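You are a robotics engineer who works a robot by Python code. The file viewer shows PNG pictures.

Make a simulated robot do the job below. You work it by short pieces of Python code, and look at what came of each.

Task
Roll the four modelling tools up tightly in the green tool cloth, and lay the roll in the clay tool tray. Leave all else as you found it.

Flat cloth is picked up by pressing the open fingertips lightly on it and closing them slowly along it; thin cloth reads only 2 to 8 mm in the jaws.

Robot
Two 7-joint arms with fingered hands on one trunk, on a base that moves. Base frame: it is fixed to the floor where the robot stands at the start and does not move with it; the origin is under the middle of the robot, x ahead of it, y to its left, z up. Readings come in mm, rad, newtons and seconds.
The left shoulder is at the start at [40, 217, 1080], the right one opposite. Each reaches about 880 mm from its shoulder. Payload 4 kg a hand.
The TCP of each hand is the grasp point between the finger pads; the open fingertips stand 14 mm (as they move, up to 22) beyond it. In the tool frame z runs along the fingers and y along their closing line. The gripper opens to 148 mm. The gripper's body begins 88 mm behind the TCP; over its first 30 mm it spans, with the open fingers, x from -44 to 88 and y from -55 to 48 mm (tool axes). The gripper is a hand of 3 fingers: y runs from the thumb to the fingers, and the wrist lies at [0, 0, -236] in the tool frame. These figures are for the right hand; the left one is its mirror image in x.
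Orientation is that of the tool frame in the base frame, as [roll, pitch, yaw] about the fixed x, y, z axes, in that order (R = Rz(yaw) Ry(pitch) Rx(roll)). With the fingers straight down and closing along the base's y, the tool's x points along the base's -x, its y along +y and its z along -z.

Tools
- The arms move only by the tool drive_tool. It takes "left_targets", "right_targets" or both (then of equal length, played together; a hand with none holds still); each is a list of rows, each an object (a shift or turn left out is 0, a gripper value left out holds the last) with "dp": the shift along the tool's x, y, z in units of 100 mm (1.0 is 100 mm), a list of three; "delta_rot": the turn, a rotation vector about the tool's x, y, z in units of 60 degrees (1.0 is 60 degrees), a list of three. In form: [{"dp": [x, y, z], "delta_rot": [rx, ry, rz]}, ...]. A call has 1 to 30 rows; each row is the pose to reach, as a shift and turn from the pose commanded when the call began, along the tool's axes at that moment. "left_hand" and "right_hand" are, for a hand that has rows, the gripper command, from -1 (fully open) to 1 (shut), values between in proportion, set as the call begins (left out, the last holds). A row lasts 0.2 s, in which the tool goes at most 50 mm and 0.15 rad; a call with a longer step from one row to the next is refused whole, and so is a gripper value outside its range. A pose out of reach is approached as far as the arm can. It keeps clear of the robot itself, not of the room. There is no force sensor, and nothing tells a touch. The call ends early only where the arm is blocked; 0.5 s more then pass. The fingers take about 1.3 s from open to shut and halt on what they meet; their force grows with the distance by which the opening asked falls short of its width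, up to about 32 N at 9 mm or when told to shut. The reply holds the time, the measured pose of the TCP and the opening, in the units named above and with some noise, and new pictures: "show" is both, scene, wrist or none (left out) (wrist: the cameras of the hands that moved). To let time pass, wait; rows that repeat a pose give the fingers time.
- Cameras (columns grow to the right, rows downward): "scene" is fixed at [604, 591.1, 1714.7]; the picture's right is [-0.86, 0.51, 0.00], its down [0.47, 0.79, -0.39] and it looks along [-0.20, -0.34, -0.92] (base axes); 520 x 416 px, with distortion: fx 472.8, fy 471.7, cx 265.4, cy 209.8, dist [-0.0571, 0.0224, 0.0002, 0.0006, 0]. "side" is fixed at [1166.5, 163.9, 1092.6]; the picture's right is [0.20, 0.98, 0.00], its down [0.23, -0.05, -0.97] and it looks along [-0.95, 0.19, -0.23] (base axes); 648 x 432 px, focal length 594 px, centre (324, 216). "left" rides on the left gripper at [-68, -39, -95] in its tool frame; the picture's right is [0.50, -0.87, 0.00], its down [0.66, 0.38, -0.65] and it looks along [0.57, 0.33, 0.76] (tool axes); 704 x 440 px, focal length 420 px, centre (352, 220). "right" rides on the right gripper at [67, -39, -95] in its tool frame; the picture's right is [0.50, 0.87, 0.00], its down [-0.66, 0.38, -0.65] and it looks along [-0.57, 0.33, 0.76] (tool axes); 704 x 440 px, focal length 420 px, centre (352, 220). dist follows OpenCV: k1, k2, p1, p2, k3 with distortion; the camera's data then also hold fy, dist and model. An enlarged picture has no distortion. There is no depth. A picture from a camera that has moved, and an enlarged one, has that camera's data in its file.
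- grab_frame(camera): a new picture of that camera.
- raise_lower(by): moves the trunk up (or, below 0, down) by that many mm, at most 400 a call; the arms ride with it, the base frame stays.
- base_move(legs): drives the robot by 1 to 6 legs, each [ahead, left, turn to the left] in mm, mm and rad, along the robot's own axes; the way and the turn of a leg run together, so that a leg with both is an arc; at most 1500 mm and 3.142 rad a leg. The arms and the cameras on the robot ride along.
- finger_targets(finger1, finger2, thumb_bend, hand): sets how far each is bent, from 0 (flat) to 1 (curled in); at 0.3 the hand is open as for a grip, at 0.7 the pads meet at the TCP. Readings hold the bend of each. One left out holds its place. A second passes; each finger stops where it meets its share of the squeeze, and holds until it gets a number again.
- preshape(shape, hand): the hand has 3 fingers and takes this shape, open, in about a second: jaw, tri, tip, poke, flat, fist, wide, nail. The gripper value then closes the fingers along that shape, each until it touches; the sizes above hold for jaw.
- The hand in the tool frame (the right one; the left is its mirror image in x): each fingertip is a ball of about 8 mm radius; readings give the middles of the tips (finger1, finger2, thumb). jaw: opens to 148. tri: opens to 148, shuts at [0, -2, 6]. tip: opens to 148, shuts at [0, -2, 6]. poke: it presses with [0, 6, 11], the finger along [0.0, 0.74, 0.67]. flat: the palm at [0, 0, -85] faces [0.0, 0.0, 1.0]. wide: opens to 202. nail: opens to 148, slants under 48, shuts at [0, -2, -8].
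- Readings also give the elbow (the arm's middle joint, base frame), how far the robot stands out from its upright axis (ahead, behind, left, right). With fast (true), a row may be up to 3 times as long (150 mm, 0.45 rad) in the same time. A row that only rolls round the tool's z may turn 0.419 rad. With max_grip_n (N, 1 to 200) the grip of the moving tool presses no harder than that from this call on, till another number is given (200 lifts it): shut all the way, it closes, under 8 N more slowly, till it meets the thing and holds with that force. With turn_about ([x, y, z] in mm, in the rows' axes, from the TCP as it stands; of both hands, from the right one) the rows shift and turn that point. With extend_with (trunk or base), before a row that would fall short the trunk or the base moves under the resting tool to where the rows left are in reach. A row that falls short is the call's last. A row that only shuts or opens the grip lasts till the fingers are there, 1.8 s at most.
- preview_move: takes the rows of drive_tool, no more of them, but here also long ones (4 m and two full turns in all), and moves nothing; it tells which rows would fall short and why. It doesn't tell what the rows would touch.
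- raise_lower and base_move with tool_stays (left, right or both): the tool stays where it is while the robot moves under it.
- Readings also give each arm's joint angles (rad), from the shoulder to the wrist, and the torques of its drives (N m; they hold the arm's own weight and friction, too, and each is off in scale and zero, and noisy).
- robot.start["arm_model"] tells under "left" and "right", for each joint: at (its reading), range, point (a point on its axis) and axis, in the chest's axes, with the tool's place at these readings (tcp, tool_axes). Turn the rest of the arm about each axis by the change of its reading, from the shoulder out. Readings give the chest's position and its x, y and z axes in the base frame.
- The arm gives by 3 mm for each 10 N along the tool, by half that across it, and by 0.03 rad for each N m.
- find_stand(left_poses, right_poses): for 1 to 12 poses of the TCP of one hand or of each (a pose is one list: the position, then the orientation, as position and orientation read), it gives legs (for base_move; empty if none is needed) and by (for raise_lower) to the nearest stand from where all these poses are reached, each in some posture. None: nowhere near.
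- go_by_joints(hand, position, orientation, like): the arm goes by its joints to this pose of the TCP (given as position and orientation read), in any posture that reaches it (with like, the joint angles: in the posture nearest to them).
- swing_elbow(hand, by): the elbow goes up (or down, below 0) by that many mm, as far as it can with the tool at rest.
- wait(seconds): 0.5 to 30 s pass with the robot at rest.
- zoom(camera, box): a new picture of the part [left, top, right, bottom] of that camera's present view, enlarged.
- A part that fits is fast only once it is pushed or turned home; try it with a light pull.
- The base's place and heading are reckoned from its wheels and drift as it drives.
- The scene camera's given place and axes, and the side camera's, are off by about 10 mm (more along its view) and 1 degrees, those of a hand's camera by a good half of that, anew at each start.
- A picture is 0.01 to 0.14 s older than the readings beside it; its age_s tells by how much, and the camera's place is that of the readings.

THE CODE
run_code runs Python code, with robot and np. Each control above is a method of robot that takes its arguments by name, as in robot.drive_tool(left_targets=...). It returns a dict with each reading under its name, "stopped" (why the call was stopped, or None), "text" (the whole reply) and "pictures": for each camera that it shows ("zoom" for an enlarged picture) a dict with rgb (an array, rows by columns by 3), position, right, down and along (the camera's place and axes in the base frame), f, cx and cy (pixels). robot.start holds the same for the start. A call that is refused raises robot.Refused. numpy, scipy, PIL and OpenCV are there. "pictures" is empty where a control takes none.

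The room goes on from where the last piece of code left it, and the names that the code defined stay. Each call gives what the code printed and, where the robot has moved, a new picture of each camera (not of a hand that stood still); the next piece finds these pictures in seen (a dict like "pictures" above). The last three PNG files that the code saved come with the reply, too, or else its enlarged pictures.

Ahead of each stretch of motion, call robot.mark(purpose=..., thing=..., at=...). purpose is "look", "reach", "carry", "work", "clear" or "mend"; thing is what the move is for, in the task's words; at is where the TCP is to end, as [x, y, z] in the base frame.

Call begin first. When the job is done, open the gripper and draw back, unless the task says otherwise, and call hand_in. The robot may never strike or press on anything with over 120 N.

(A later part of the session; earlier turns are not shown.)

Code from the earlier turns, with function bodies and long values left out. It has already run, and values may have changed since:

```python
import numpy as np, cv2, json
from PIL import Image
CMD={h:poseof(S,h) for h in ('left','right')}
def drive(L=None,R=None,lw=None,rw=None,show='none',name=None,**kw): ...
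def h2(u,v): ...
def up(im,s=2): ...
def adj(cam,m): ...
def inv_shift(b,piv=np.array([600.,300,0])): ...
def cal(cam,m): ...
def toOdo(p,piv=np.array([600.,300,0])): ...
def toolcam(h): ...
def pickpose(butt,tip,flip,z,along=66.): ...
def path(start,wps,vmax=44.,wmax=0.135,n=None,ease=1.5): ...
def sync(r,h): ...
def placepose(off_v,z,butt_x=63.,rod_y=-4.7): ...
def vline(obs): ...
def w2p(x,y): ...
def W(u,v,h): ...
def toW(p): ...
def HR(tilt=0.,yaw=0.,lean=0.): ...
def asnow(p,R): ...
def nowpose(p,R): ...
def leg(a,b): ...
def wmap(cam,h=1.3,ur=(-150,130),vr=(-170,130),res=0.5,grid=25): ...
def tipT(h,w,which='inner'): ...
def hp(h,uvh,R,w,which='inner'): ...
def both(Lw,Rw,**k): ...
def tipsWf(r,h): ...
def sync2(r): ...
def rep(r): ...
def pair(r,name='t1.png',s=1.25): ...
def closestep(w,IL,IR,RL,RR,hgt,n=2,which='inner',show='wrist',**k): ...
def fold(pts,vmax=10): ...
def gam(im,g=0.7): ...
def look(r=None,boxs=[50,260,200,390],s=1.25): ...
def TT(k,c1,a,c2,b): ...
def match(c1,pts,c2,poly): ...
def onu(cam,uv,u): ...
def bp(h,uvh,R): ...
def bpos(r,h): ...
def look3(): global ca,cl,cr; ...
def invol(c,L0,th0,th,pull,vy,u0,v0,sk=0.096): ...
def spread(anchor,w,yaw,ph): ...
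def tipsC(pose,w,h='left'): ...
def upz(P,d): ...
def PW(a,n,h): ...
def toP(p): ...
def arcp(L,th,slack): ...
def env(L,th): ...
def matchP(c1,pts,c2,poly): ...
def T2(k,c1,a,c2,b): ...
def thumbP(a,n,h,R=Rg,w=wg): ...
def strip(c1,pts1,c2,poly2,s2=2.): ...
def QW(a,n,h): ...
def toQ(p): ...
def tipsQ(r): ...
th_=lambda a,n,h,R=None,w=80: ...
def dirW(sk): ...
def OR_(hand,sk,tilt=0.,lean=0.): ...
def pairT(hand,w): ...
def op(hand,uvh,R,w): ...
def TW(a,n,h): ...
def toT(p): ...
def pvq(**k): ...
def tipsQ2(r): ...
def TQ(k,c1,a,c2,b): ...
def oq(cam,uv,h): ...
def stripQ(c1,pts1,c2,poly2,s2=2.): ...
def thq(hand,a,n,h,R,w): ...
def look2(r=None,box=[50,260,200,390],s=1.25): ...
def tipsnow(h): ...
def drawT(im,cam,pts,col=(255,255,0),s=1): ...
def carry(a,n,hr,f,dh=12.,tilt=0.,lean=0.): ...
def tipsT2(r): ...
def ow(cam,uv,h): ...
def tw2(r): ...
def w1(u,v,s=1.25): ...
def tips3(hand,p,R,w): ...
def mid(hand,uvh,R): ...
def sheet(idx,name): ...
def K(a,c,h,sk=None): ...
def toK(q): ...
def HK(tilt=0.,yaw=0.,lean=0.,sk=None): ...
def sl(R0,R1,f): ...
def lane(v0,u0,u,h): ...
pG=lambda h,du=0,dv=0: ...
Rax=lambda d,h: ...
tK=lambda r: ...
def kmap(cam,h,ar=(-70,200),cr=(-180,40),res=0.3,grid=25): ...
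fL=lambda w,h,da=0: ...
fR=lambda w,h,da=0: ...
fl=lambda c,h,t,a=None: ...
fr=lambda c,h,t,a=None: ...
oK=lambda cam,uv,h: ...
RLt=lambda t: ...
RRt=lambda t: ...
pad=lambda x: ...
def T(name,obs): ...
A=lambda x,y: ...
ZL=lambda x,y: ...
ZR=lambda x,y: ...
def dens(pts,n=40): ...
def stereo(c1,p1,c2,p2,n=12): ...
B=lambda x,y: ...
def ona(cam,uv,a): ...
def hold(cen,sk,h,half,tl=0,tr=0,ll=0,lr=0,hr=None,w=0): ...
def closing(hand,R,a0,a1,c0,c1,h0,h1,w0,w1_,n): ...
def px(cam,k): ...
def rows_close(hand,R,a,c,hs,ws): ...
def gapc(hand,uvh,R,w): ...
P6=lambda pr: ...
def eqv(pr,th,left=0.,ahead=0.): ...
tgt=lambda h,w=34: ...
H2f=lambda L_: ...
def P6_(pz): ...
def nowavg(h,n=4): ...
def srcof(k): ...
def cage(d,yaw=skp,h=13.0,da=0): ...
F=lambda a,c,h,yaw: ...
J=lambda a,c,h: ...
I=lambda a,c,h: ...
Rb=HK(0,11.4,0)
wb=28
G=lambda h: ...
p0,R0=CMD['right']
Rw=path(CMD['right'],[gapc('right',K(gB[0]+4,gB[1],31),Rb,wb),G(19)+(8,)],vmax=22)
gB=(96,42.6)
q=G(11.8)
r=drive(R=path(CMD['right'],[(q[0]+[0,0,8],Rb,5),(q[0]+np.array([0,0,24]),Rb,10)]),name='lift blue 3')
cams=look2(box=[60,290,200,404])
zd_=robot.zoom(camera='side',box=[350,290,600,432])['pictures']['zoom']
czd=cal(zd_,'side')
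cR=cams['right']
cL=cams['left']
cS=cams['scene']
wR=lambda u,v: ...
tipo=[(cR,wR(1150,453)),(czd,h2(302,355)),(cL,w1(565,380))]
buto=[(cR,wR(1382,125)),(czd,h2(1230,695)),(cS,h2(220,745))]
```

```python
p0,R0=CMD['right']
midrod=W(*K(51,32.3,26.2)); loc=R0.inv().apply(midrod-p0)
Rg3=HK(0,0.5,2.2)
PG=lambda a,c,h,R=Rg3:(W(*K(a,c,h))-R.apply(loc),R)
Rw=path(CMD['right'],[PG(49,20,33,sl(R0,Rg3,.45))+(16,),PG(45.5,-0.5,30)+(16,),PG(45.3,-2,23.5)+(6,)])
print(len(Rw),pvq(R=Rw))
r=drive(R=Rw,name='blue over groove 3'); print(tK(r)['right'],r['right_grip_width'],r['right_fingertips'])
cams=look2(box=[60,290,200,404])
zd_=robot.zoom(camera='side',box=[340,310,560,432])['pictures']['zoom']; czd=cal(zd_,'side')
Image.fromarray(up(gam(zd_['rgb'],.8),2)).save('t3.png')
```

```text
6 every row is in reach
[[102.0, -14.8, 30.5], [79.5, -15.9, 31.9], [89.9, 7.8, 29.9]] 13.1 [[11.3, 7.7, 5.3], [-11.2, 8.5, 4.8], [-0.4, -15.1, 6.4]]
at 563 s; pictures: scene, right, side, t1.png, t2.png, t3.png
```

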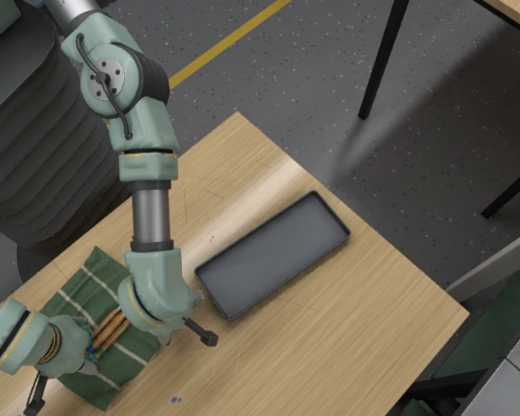

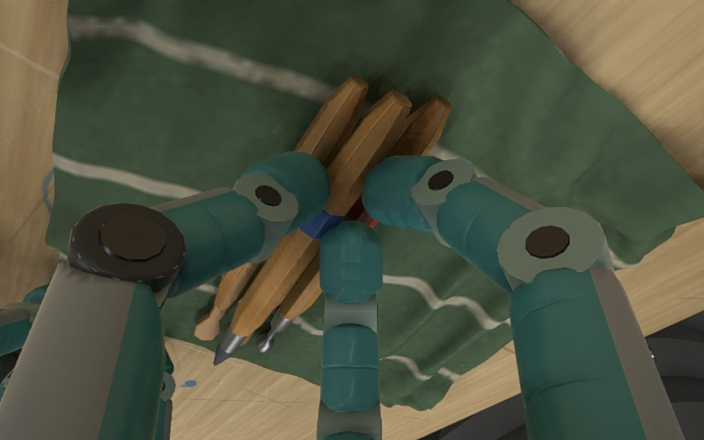

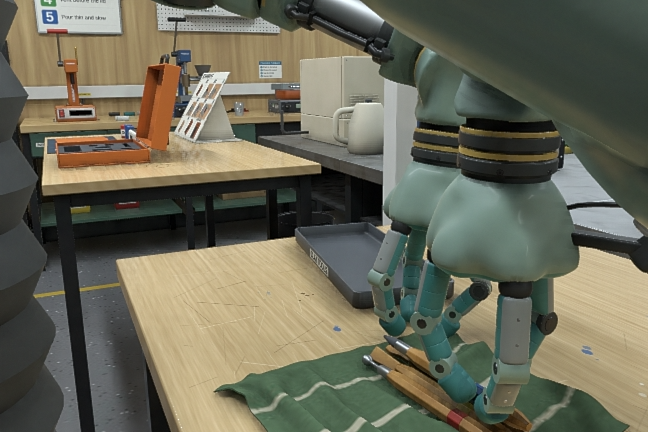

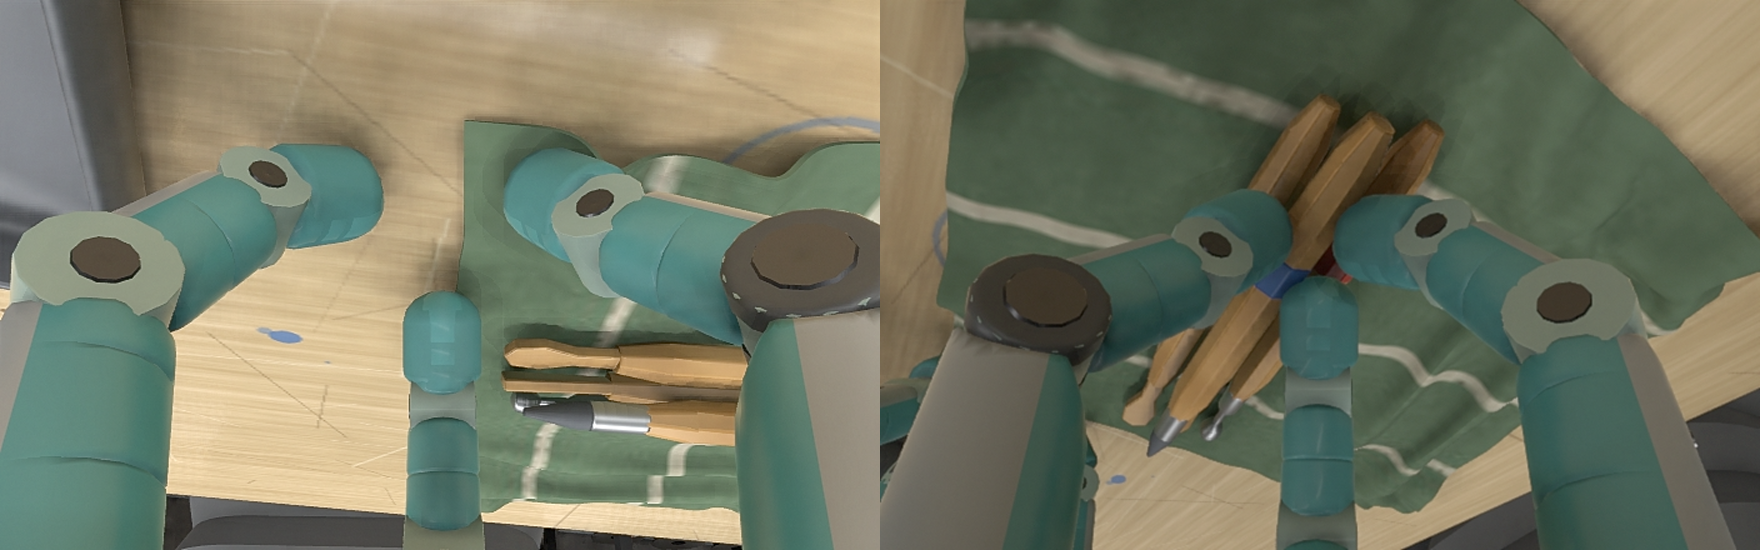

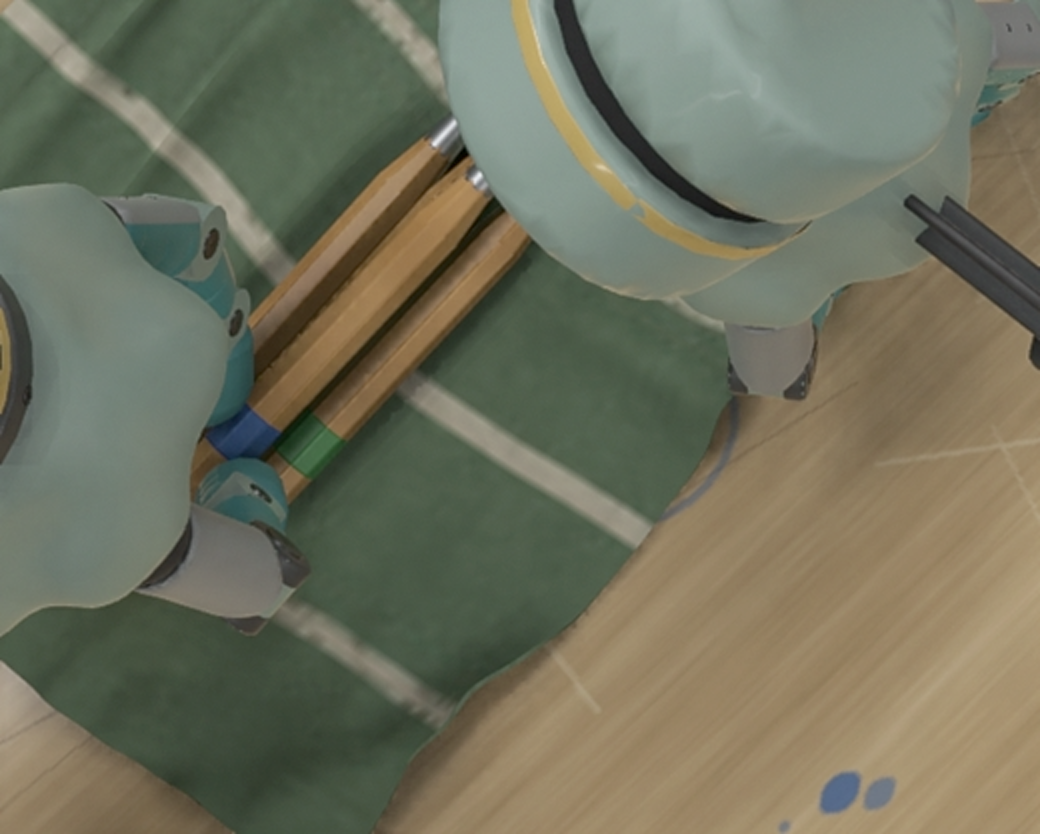

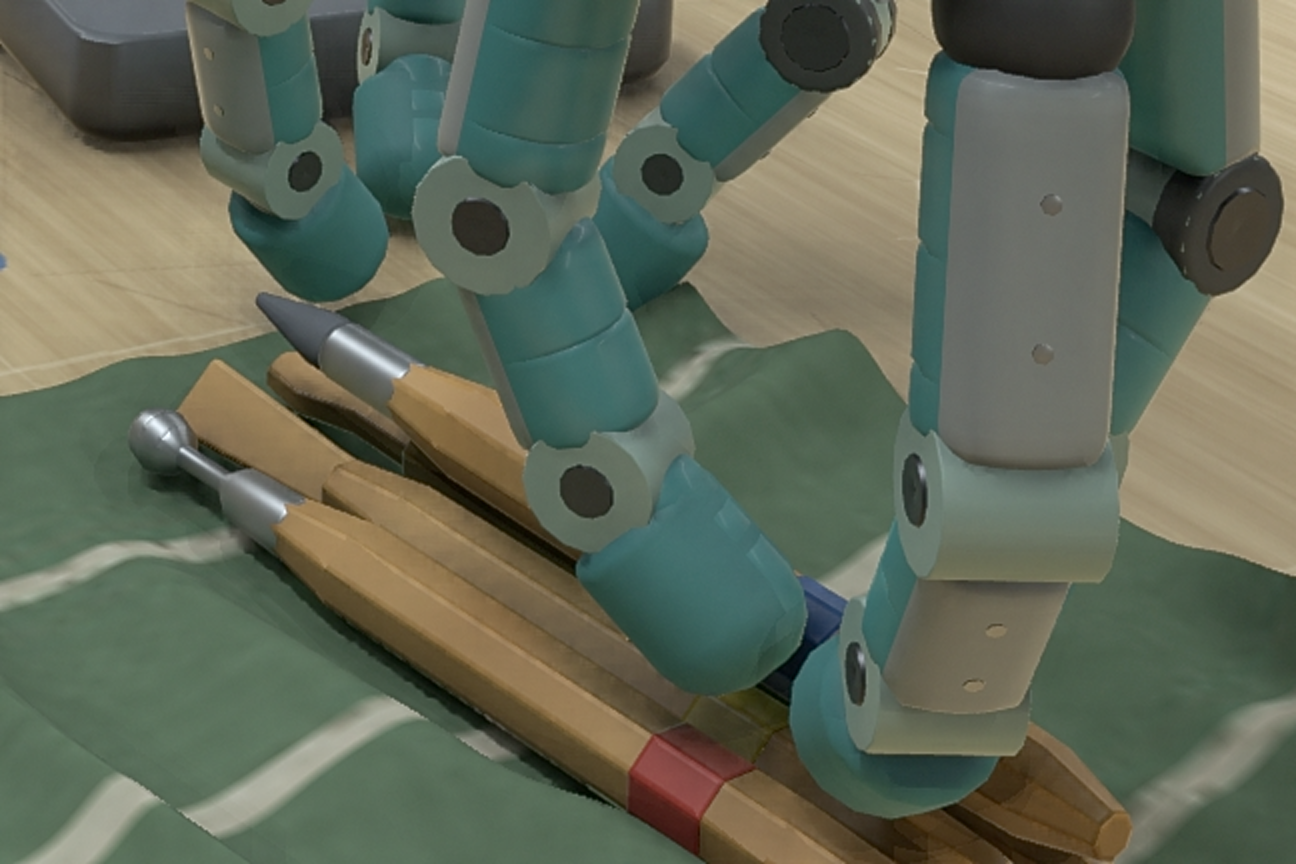

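```python
cR=cams['right']; cL=cams['left']; cS=cams['scene']
T('tip',[(cR,wR(1150,453)),(czd,h2(260,298)),(cL,w1(522,411))])
T('butt',[(cR,wR(1382,122)),(czd,h2(1115,835))])
T('ball',[(cR,wR(1212,432)),(czd,h2(160,440))])
T('green tip',[(cR,wR(1133,420)),(czd,h2(278,368)),(cL,w1(508,353))])
print('green butt',oK(cR,wR(1326,102),8.5),'red butt',oK(cR,wR(1434,127),8.5))
Image.fromarray(kmap(cS,8,ar=(-20,130),cr=(-50,40),res=0.12,grid=10)).save('t1.png')
```

```text
tip [-34.3  -4.8  22.8] [0.4 0.6 0.3]
butt [126.   -1.9  23. ] [0.4 0.4]
ball [-28.  -26.3   9.2] [0.3 0.3]
green tip [-39.9   3.6   7.8] [0.5 0.9 0.6]
green butt [118.3, 7.3, 8.5] red butt [126.4, -18.0, 8.5]
at 563 s; pictures: t1.png
```

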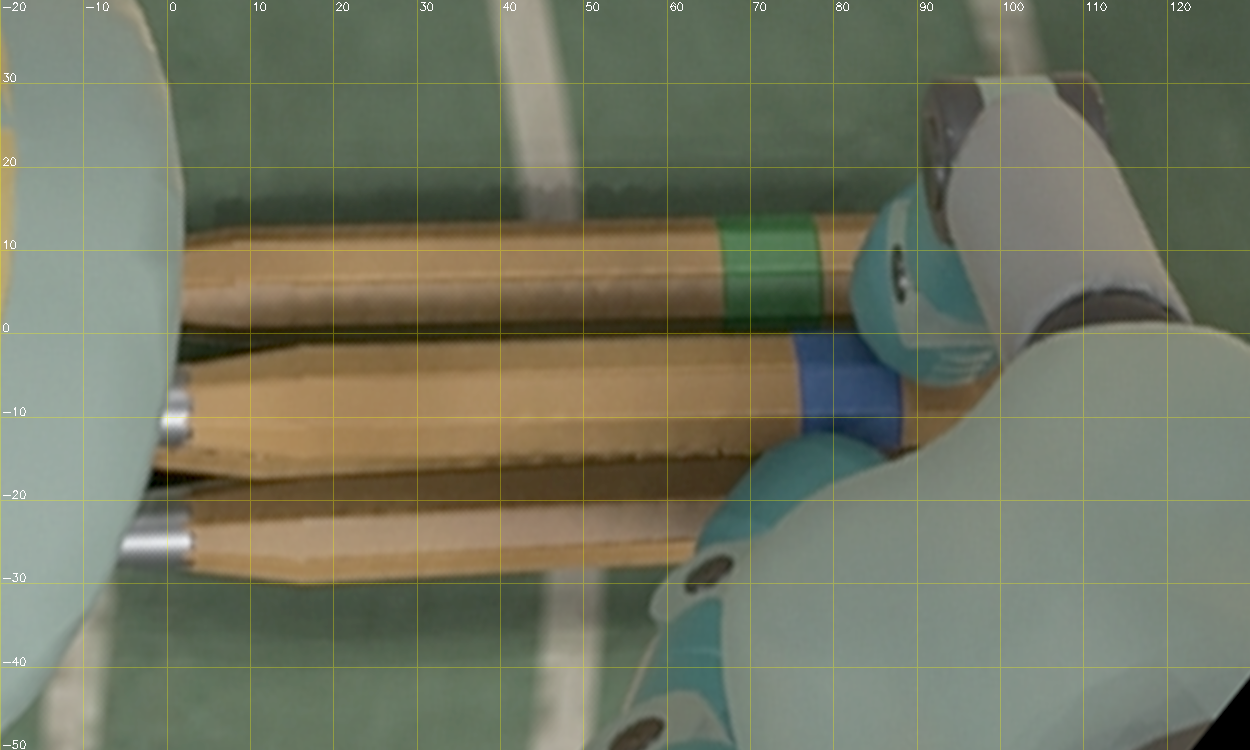

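```python
Rg4=HK(0,1.5,2.2)
Rw=path(CMD['right'],[PG(45,-0.6,22.3,Rg4),PG(45,-0.5,20.2,Rg4)],n=3)
r=drive(R=Rw,name='blue down 3'); print(tK(r)['right'],r['right_fingertips'])
p0,R0=CMD['right']
robot.mark(purpose='clear',thing='blue modelling tool',at=[float(x) for x in p0+[0,0,18]])
r=drive(R=[(p0+[0,0,d],R0) for d in (0.3,1,3,9,18)],rw=34,max_grip_n=200,name='blue released 3'); print(tK(r)['right'])
RFl=HK(10,0,0); RFr=HK(10,2,0); WF=34
Lw=[hp('left',K(-22,45,30),sl(CMD['left'][1],RFl,.35),WF,'inner')+(12,),hp('left',K(-5,70,30),RFl,WF,'inner')]
Rw=[hp('right',K(88,30,46),HK(5,2,1),WF,'inner'),hp('right',K(96,72,30),RFr,WF,'inner')]
pl,Rl=CMD['left']
mv=both([(pl+np.array([0,0,12.]),Rl,10)]+[hp('left',K(-5,70,30),RFl,WF,'inner')],Rw,vmax=26)
print(len(mv['L']),pvq(**mv),[round(float(np.linalg.norm(a[0]-b[0]))) for a,b in zip(mv['L'],mv['R'])])
for p,R in mv['L']: print([toK(t).round(0).tolist() for t in tips3('left',p,R,WF)])
cams=look2(box=[60,290,200,404])
zd_=robot.zoom(camera='side',box=[340,310,560,432])['pictures']['zoom']; czd=cal(zd_,'side')
Image.fromarray(up(gam(zd_['rgb'],.8),2)).save('t3.png')
```

```text
[[102.2, -10.9, 27.3], [79.8, -12.2, 28.7], [90.0, 11.6, 26.7]] [[11.3, 7.7, 5.3], [-11.2, 8.5, 4.8], [-0.4, -15.1, 6.4]]
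[[114.1, -16.9, 45.1], [70.6, -16.0, 47.5], [91.5, 21.4, 46.3]]
11 every row is in reach [167, 167, 168, 168, 167, 166, 163, 158, 153, 146, 144]
[[-86.0, 61.0, 13.0], [-61.0, 26.0, 17.0], [-42.0, 64.0, 11.0]]
[[-86.0, 61.0, 21.0], [-61.0, 26.0, 25.0], [-42.0, 64.0, 19.0]]
[[-86.0, 59.0, 24.0], [-57.0, 27.0, 28.0], [-43.0, 67.0, 23.0]]
[[-85.0, 58.0, 27.0], [-53.0, 29.0, 29.0], [-44.0, 71.0, 26.0]]
[[-83.0, 57.0, 28.0], [-47.0, 32.0, 30.0], [-43.0, 75.0, 29.0]]
[[-79.0, 58.0, 30.0], [-41.0, 37.0, 30.0], [-42.0, 80.0, 31.0]]
[[-74.0, 59.0, 30.0], [-34.0, 43.0, 31.0], [-40.0, 86.0, 32.0]]
[[-67.0, 61.0, 31.0], [-26.0, 50.0, 31.0], [-37.0, 92.0, 34.0]]
[[-60.0, 65.0, 30.0], [-17.0, 58.0, 30.0], [-33.0, 98.0, 35.0]]
[[-52.0, 68.0, 30.0], [-8.0, 67.0, 30.0], [-28.0, 105.0, 36.0]]
[[-48.0, 70.0, 30.0], [-5.0, 70.0, 30.0], [-27.0, 107.0, 36.0]]
at 566 s; pictures: scene, right, side, t1.png, t2.png, t3.png
```

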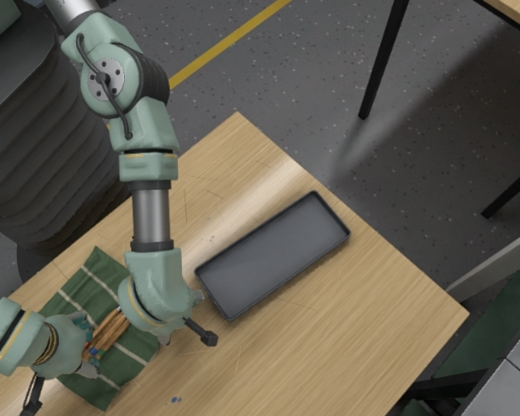

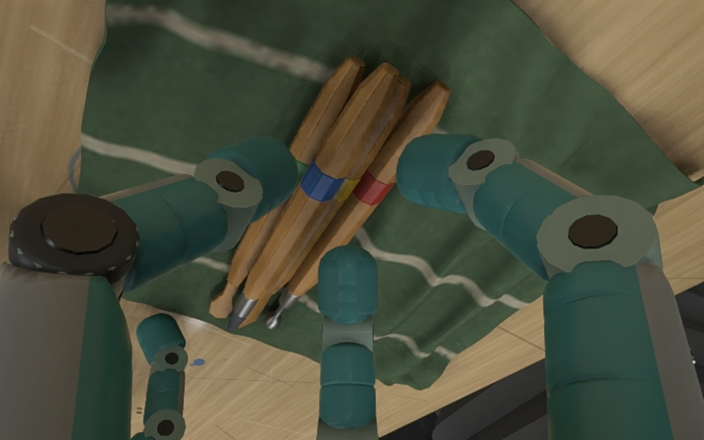

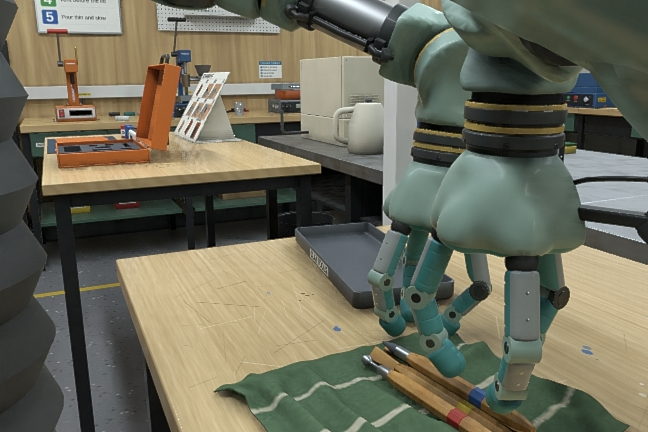

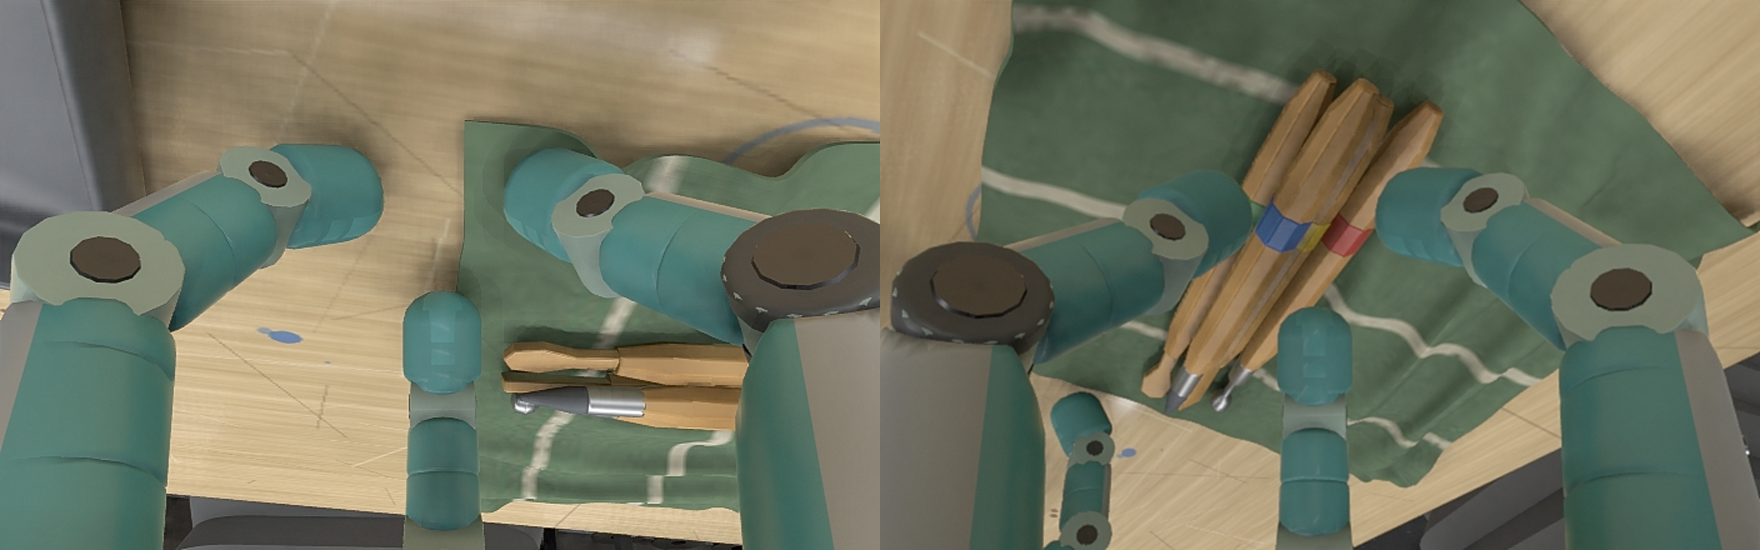

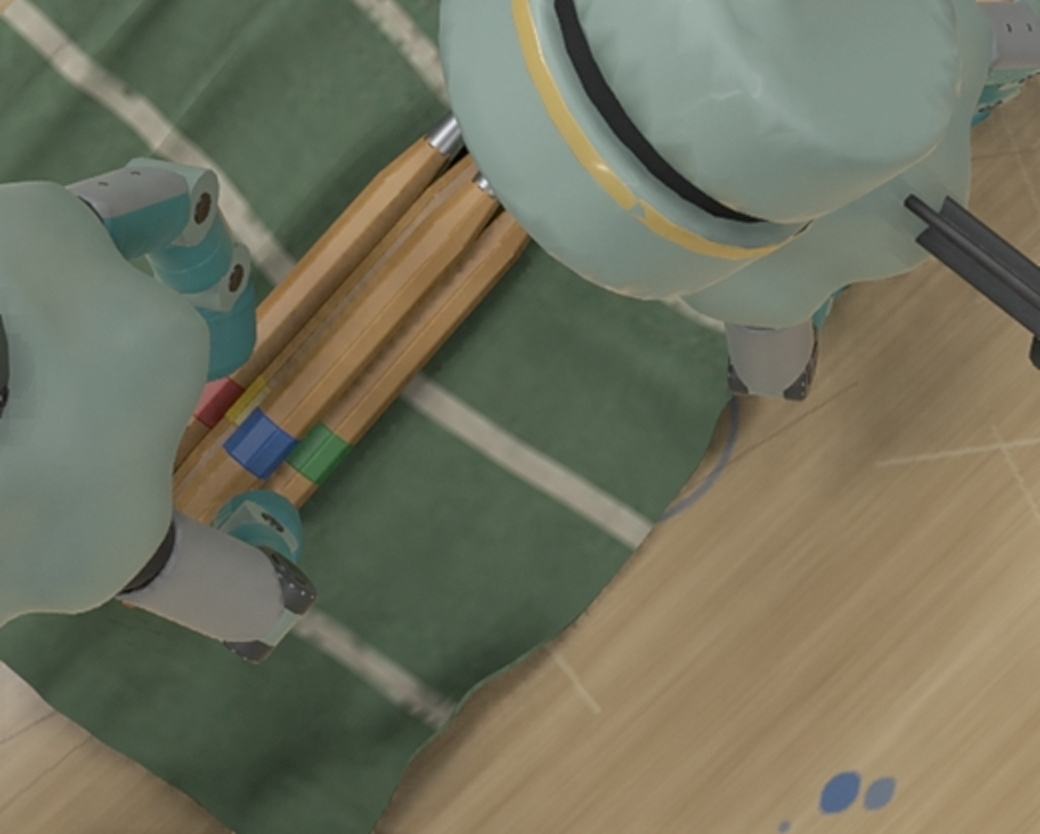

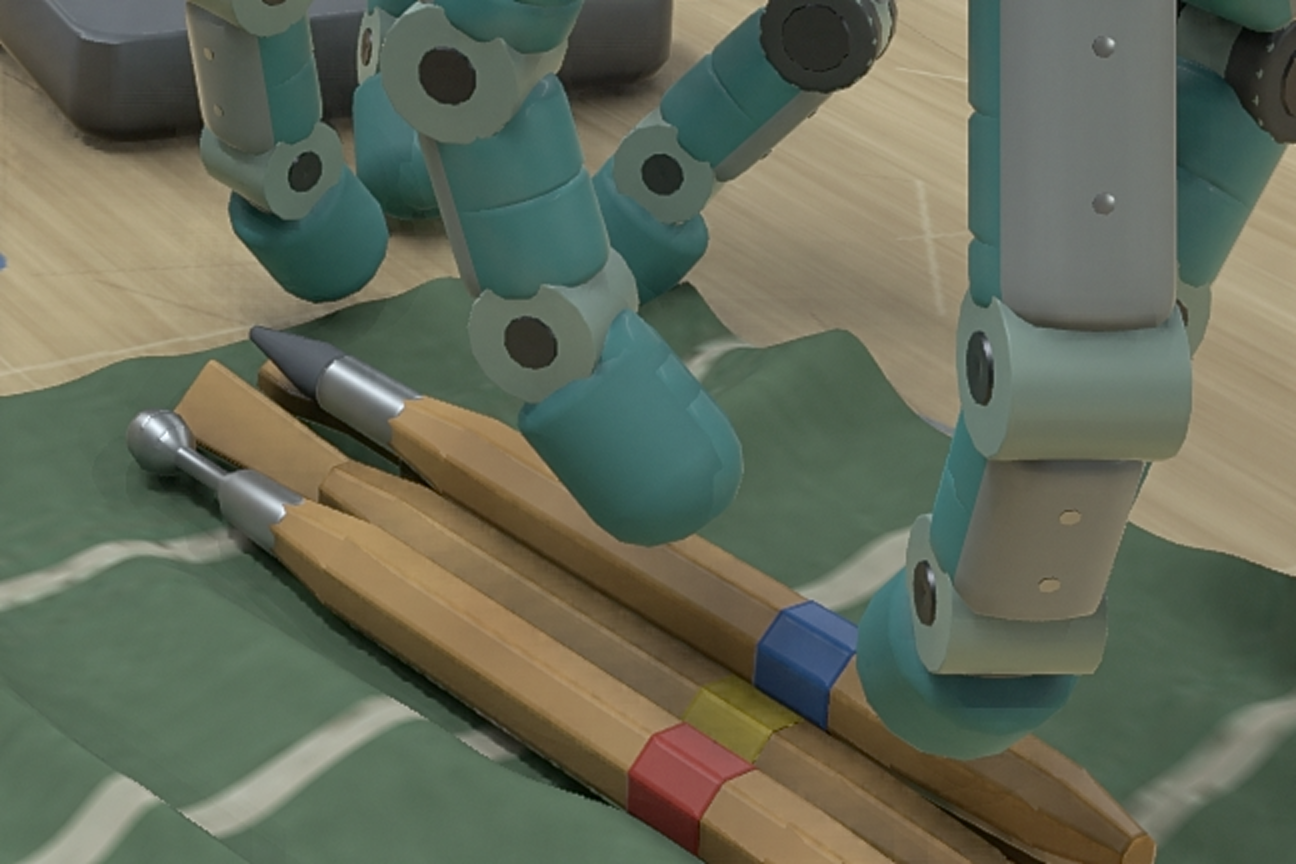

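```python
Rw=[hp('right',K(88,30,46),HK(5,2,1),WF,'inner'),hp('right',K(92,72,33),RFr,WF,'inner'),hp('right',K(92,74,23),RFr,WF,'inner')+(10,)]
mv=both([(pl+np.array([0,0,12.]),Rl,10),hp('left',K(-8,69,31),RFl,WF,'inner'),hp('left',K(-7,71,23),RFl,WF,'inner')+(10,)],Rw,vmax=26)
s=pvq(**mv); print(len(mv['L']),s)
robot.mark(purpose='reach',thing='far hem of the green tool cloth',at=[float(x) for x in Rw[-1][0]])
r=drive(**mv,lw=WF,rw=WF,max_grip_n=200,name='over flap corners 3'); print(tK(r))
cams=look2(box=[60,290,200,404])
Image.fromarray(np.hstack([kmap(cams['left'],3,(-80,50),(0,110),.2,10),kmap(cams['right'],3,(40,170),(0,110),.2,10)])).save('t2.png')
zd_=robot.zoom(camera='side',box=[400,290,648,432])['pictures']['zoom']; czd=cal(zd_,'side')
Image.fromarray(up(gam(zd_['rgb'],.8),2)).save('t3.png')
```

```text
12 every row is in reach
{'left': [[-50.5, 71.0, 22.4], [-5.4, 70.4, 21.9], [-27.8, 108.3, 28.8]], 'right': [[135.1, 74.2, 22.0], [91.5, 74.2, 22.7], [111.9, 111.5, 28.7]]}
at 570 s; pictures: scene, right, left, side, t1.png, t2.png, t3.png
```

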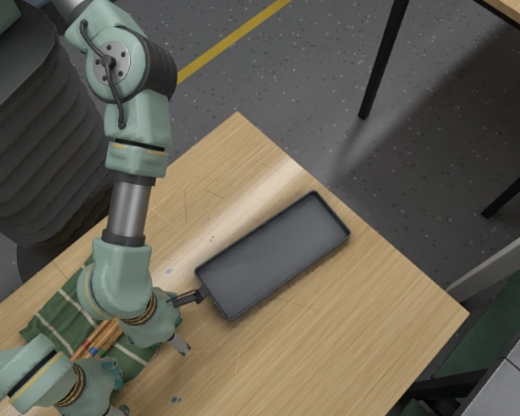

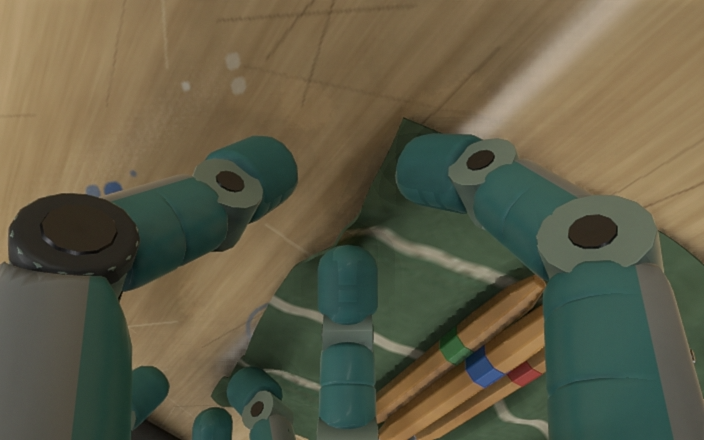

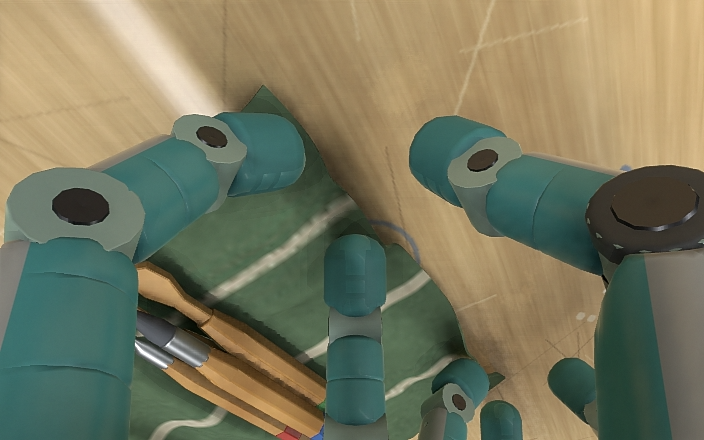

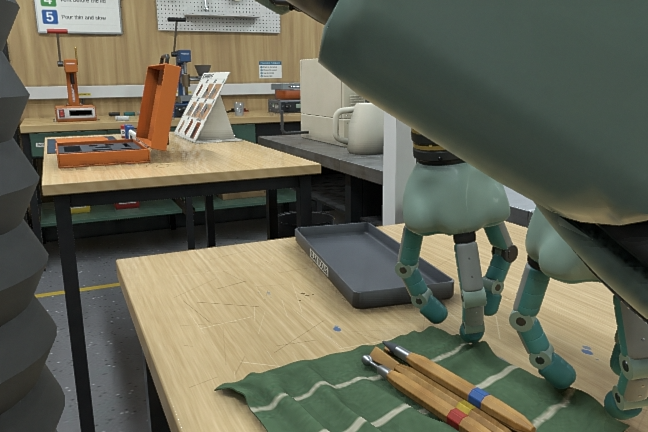

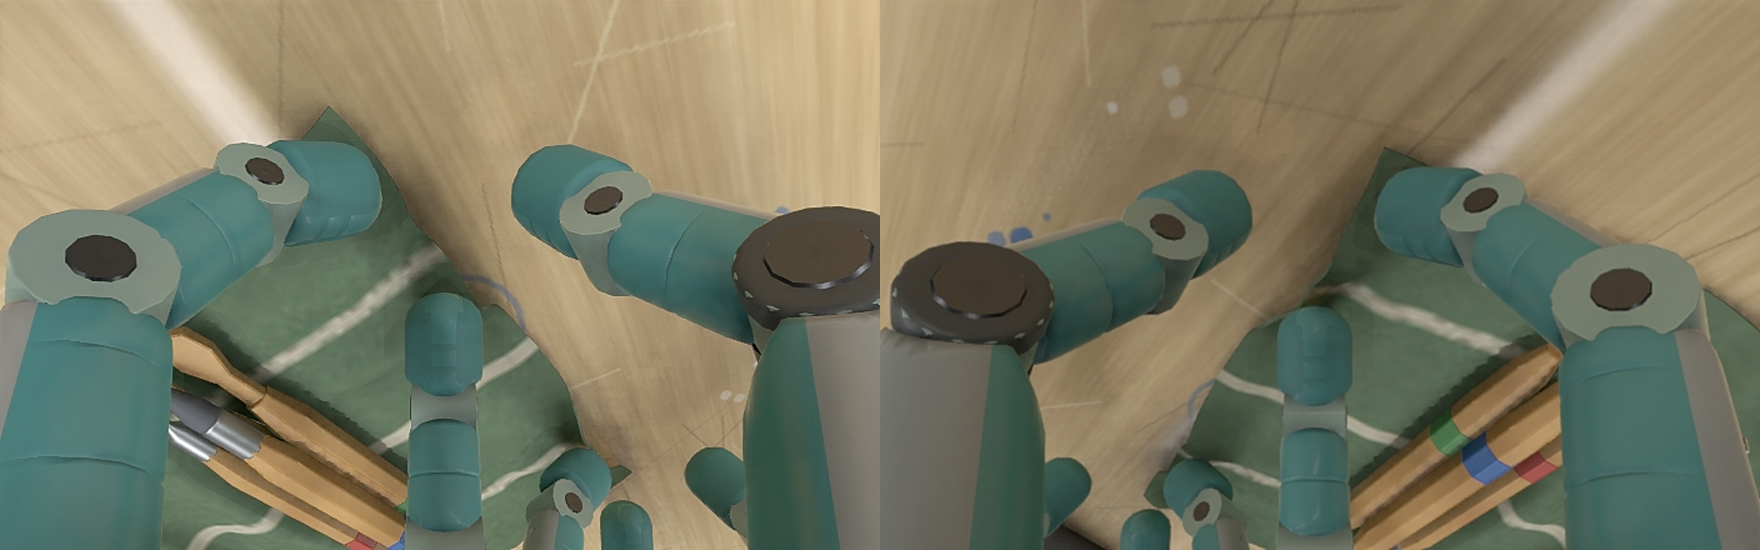

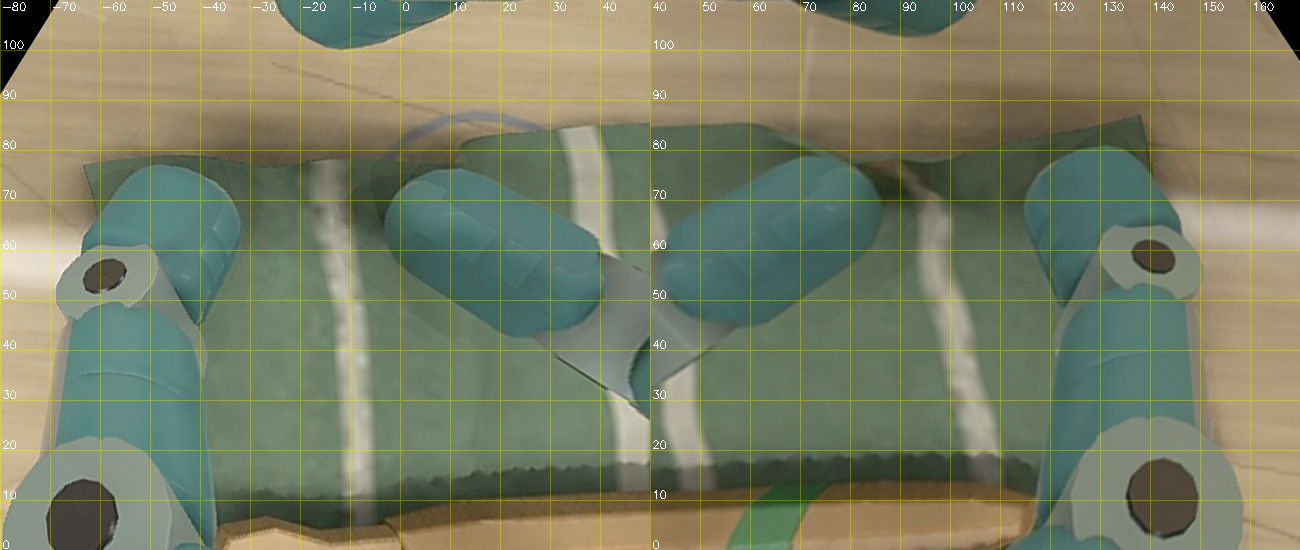

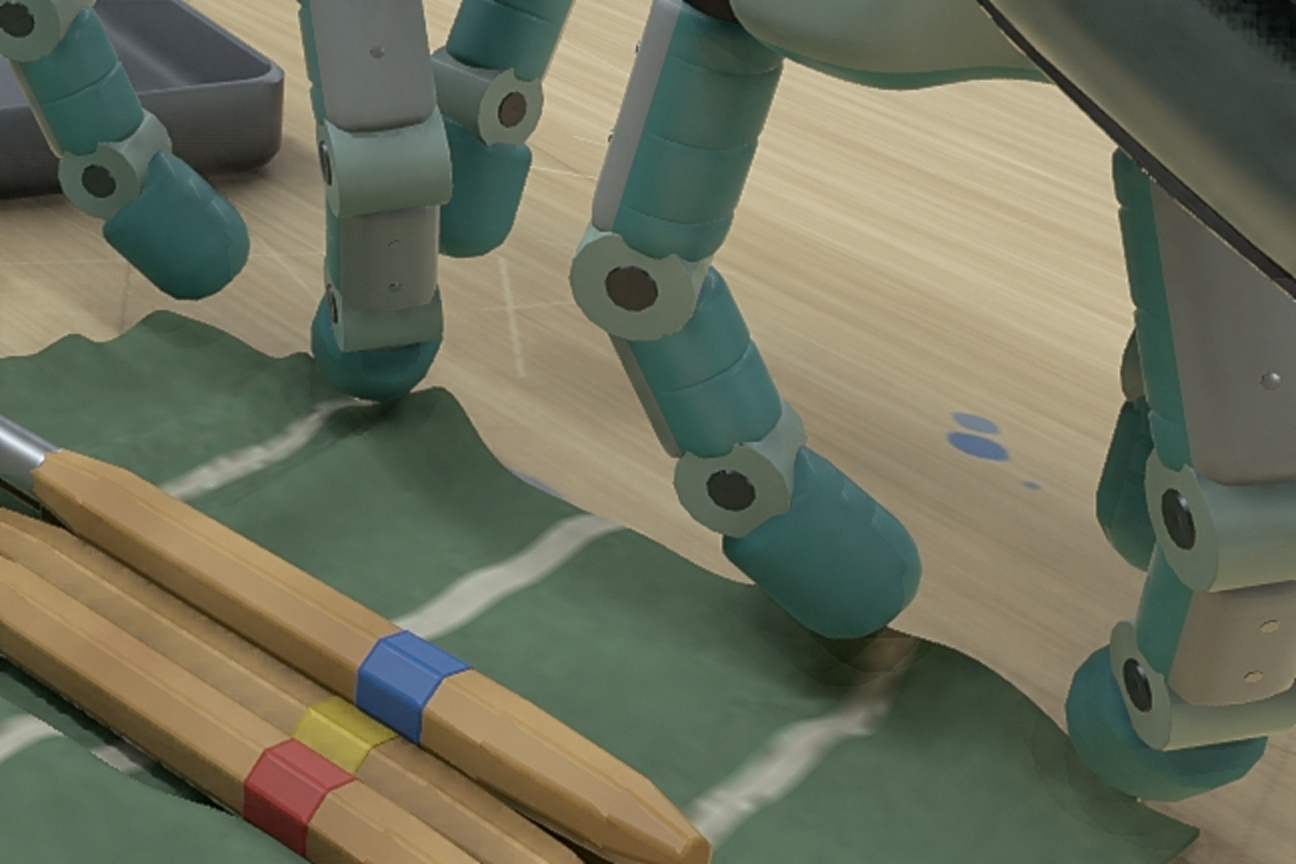

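```python
RFl=HK(10,0.5,0); RFr=HK(10,3.5,0)
ILk=(-8,69.8); IRk=(86.5,74.0)
fL=lambda w,h,da=0: hp('left',K(ILk[0]+da,ILk[1],h),RFl,w,'inner'); fR=lambda w,h,da=0: hp('right',K(IRk[0]+da,IRk[1],h),RFr,w,'inner')
r=drive(L=[fL(WF,18),fL(WF,12),fL(WF,8.5)],R=[fR(WF,18.5,1),fR(WF,12),fR(WF,8.8)],name='press flap 3'); print(tK(r))
ws=(26,17,9,3,0,0,0)
r=drive(L=[fL(w,7.9,-4*(1-w/34)) for w in ws],R=[fR(w,8.3,4*(1-w/34)) for w in ws],lw=0,rw=0,max_grip_n=4,name='close flap 3'); print(tK(r),r['left_grip_width'],r['right_grip_width'])
r=drive(L=[fL(0,9.4,-4),fL(0,10.7,-4),fL(0,10.7,-4)],R=[fR(0,9.8,4),fR(0,11.1,4),fR(0,11.1,4)],lw=0,rw=0,max_grip_n=12,name='ease flap 3'); print(tK(r),r['left_bend'],r['right_bend'])
cams=look2(box=[60,290,200,404])
zd_=robot.zoom(camera='side',box=[400,290,648,432])['pictures']['zoom']; czd=cal(zd_,'side')
Image.fromarray(up(gam(zd_['rgb'],.8),2)).save('t3.png')
```

```text
{'left': [[-53.8, 70.1, 10.9], [-9.6, 70.7, 10.4], [-30.7, 107.4, 16.7]], 'right': [[128.3, 76.5, 9.3], [85.7, 74.3, 9.6], [105.0, 112.0, 16.1]]}
{'left': [[-25.6, 72.4, 10.4], [-9.6, 70.8, 10.1], [-18.1, 82.0, 11.6]], 'right': [[104.9, 76.8, 12.1], [89.9, 74.6, 11.7], [96.4, 86.9, 12.8]]} 0.0 0.0
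{'left': [[-24.8, 73.1, 11.0], [-11.1, 69.7, 11.5], [-18.4, 80.8, 11.9]], 'right': [[103.3, 78.2, 13.1], [89.2, 72.4, 12.9], [95.7, 84.6, 14.0]]} [0.7, 0.7, 0.7] [0.7, 0.69, 0.7]
at 574 s; pictures: scene, right, left, side, t1.png, t2.png, t3.png
```

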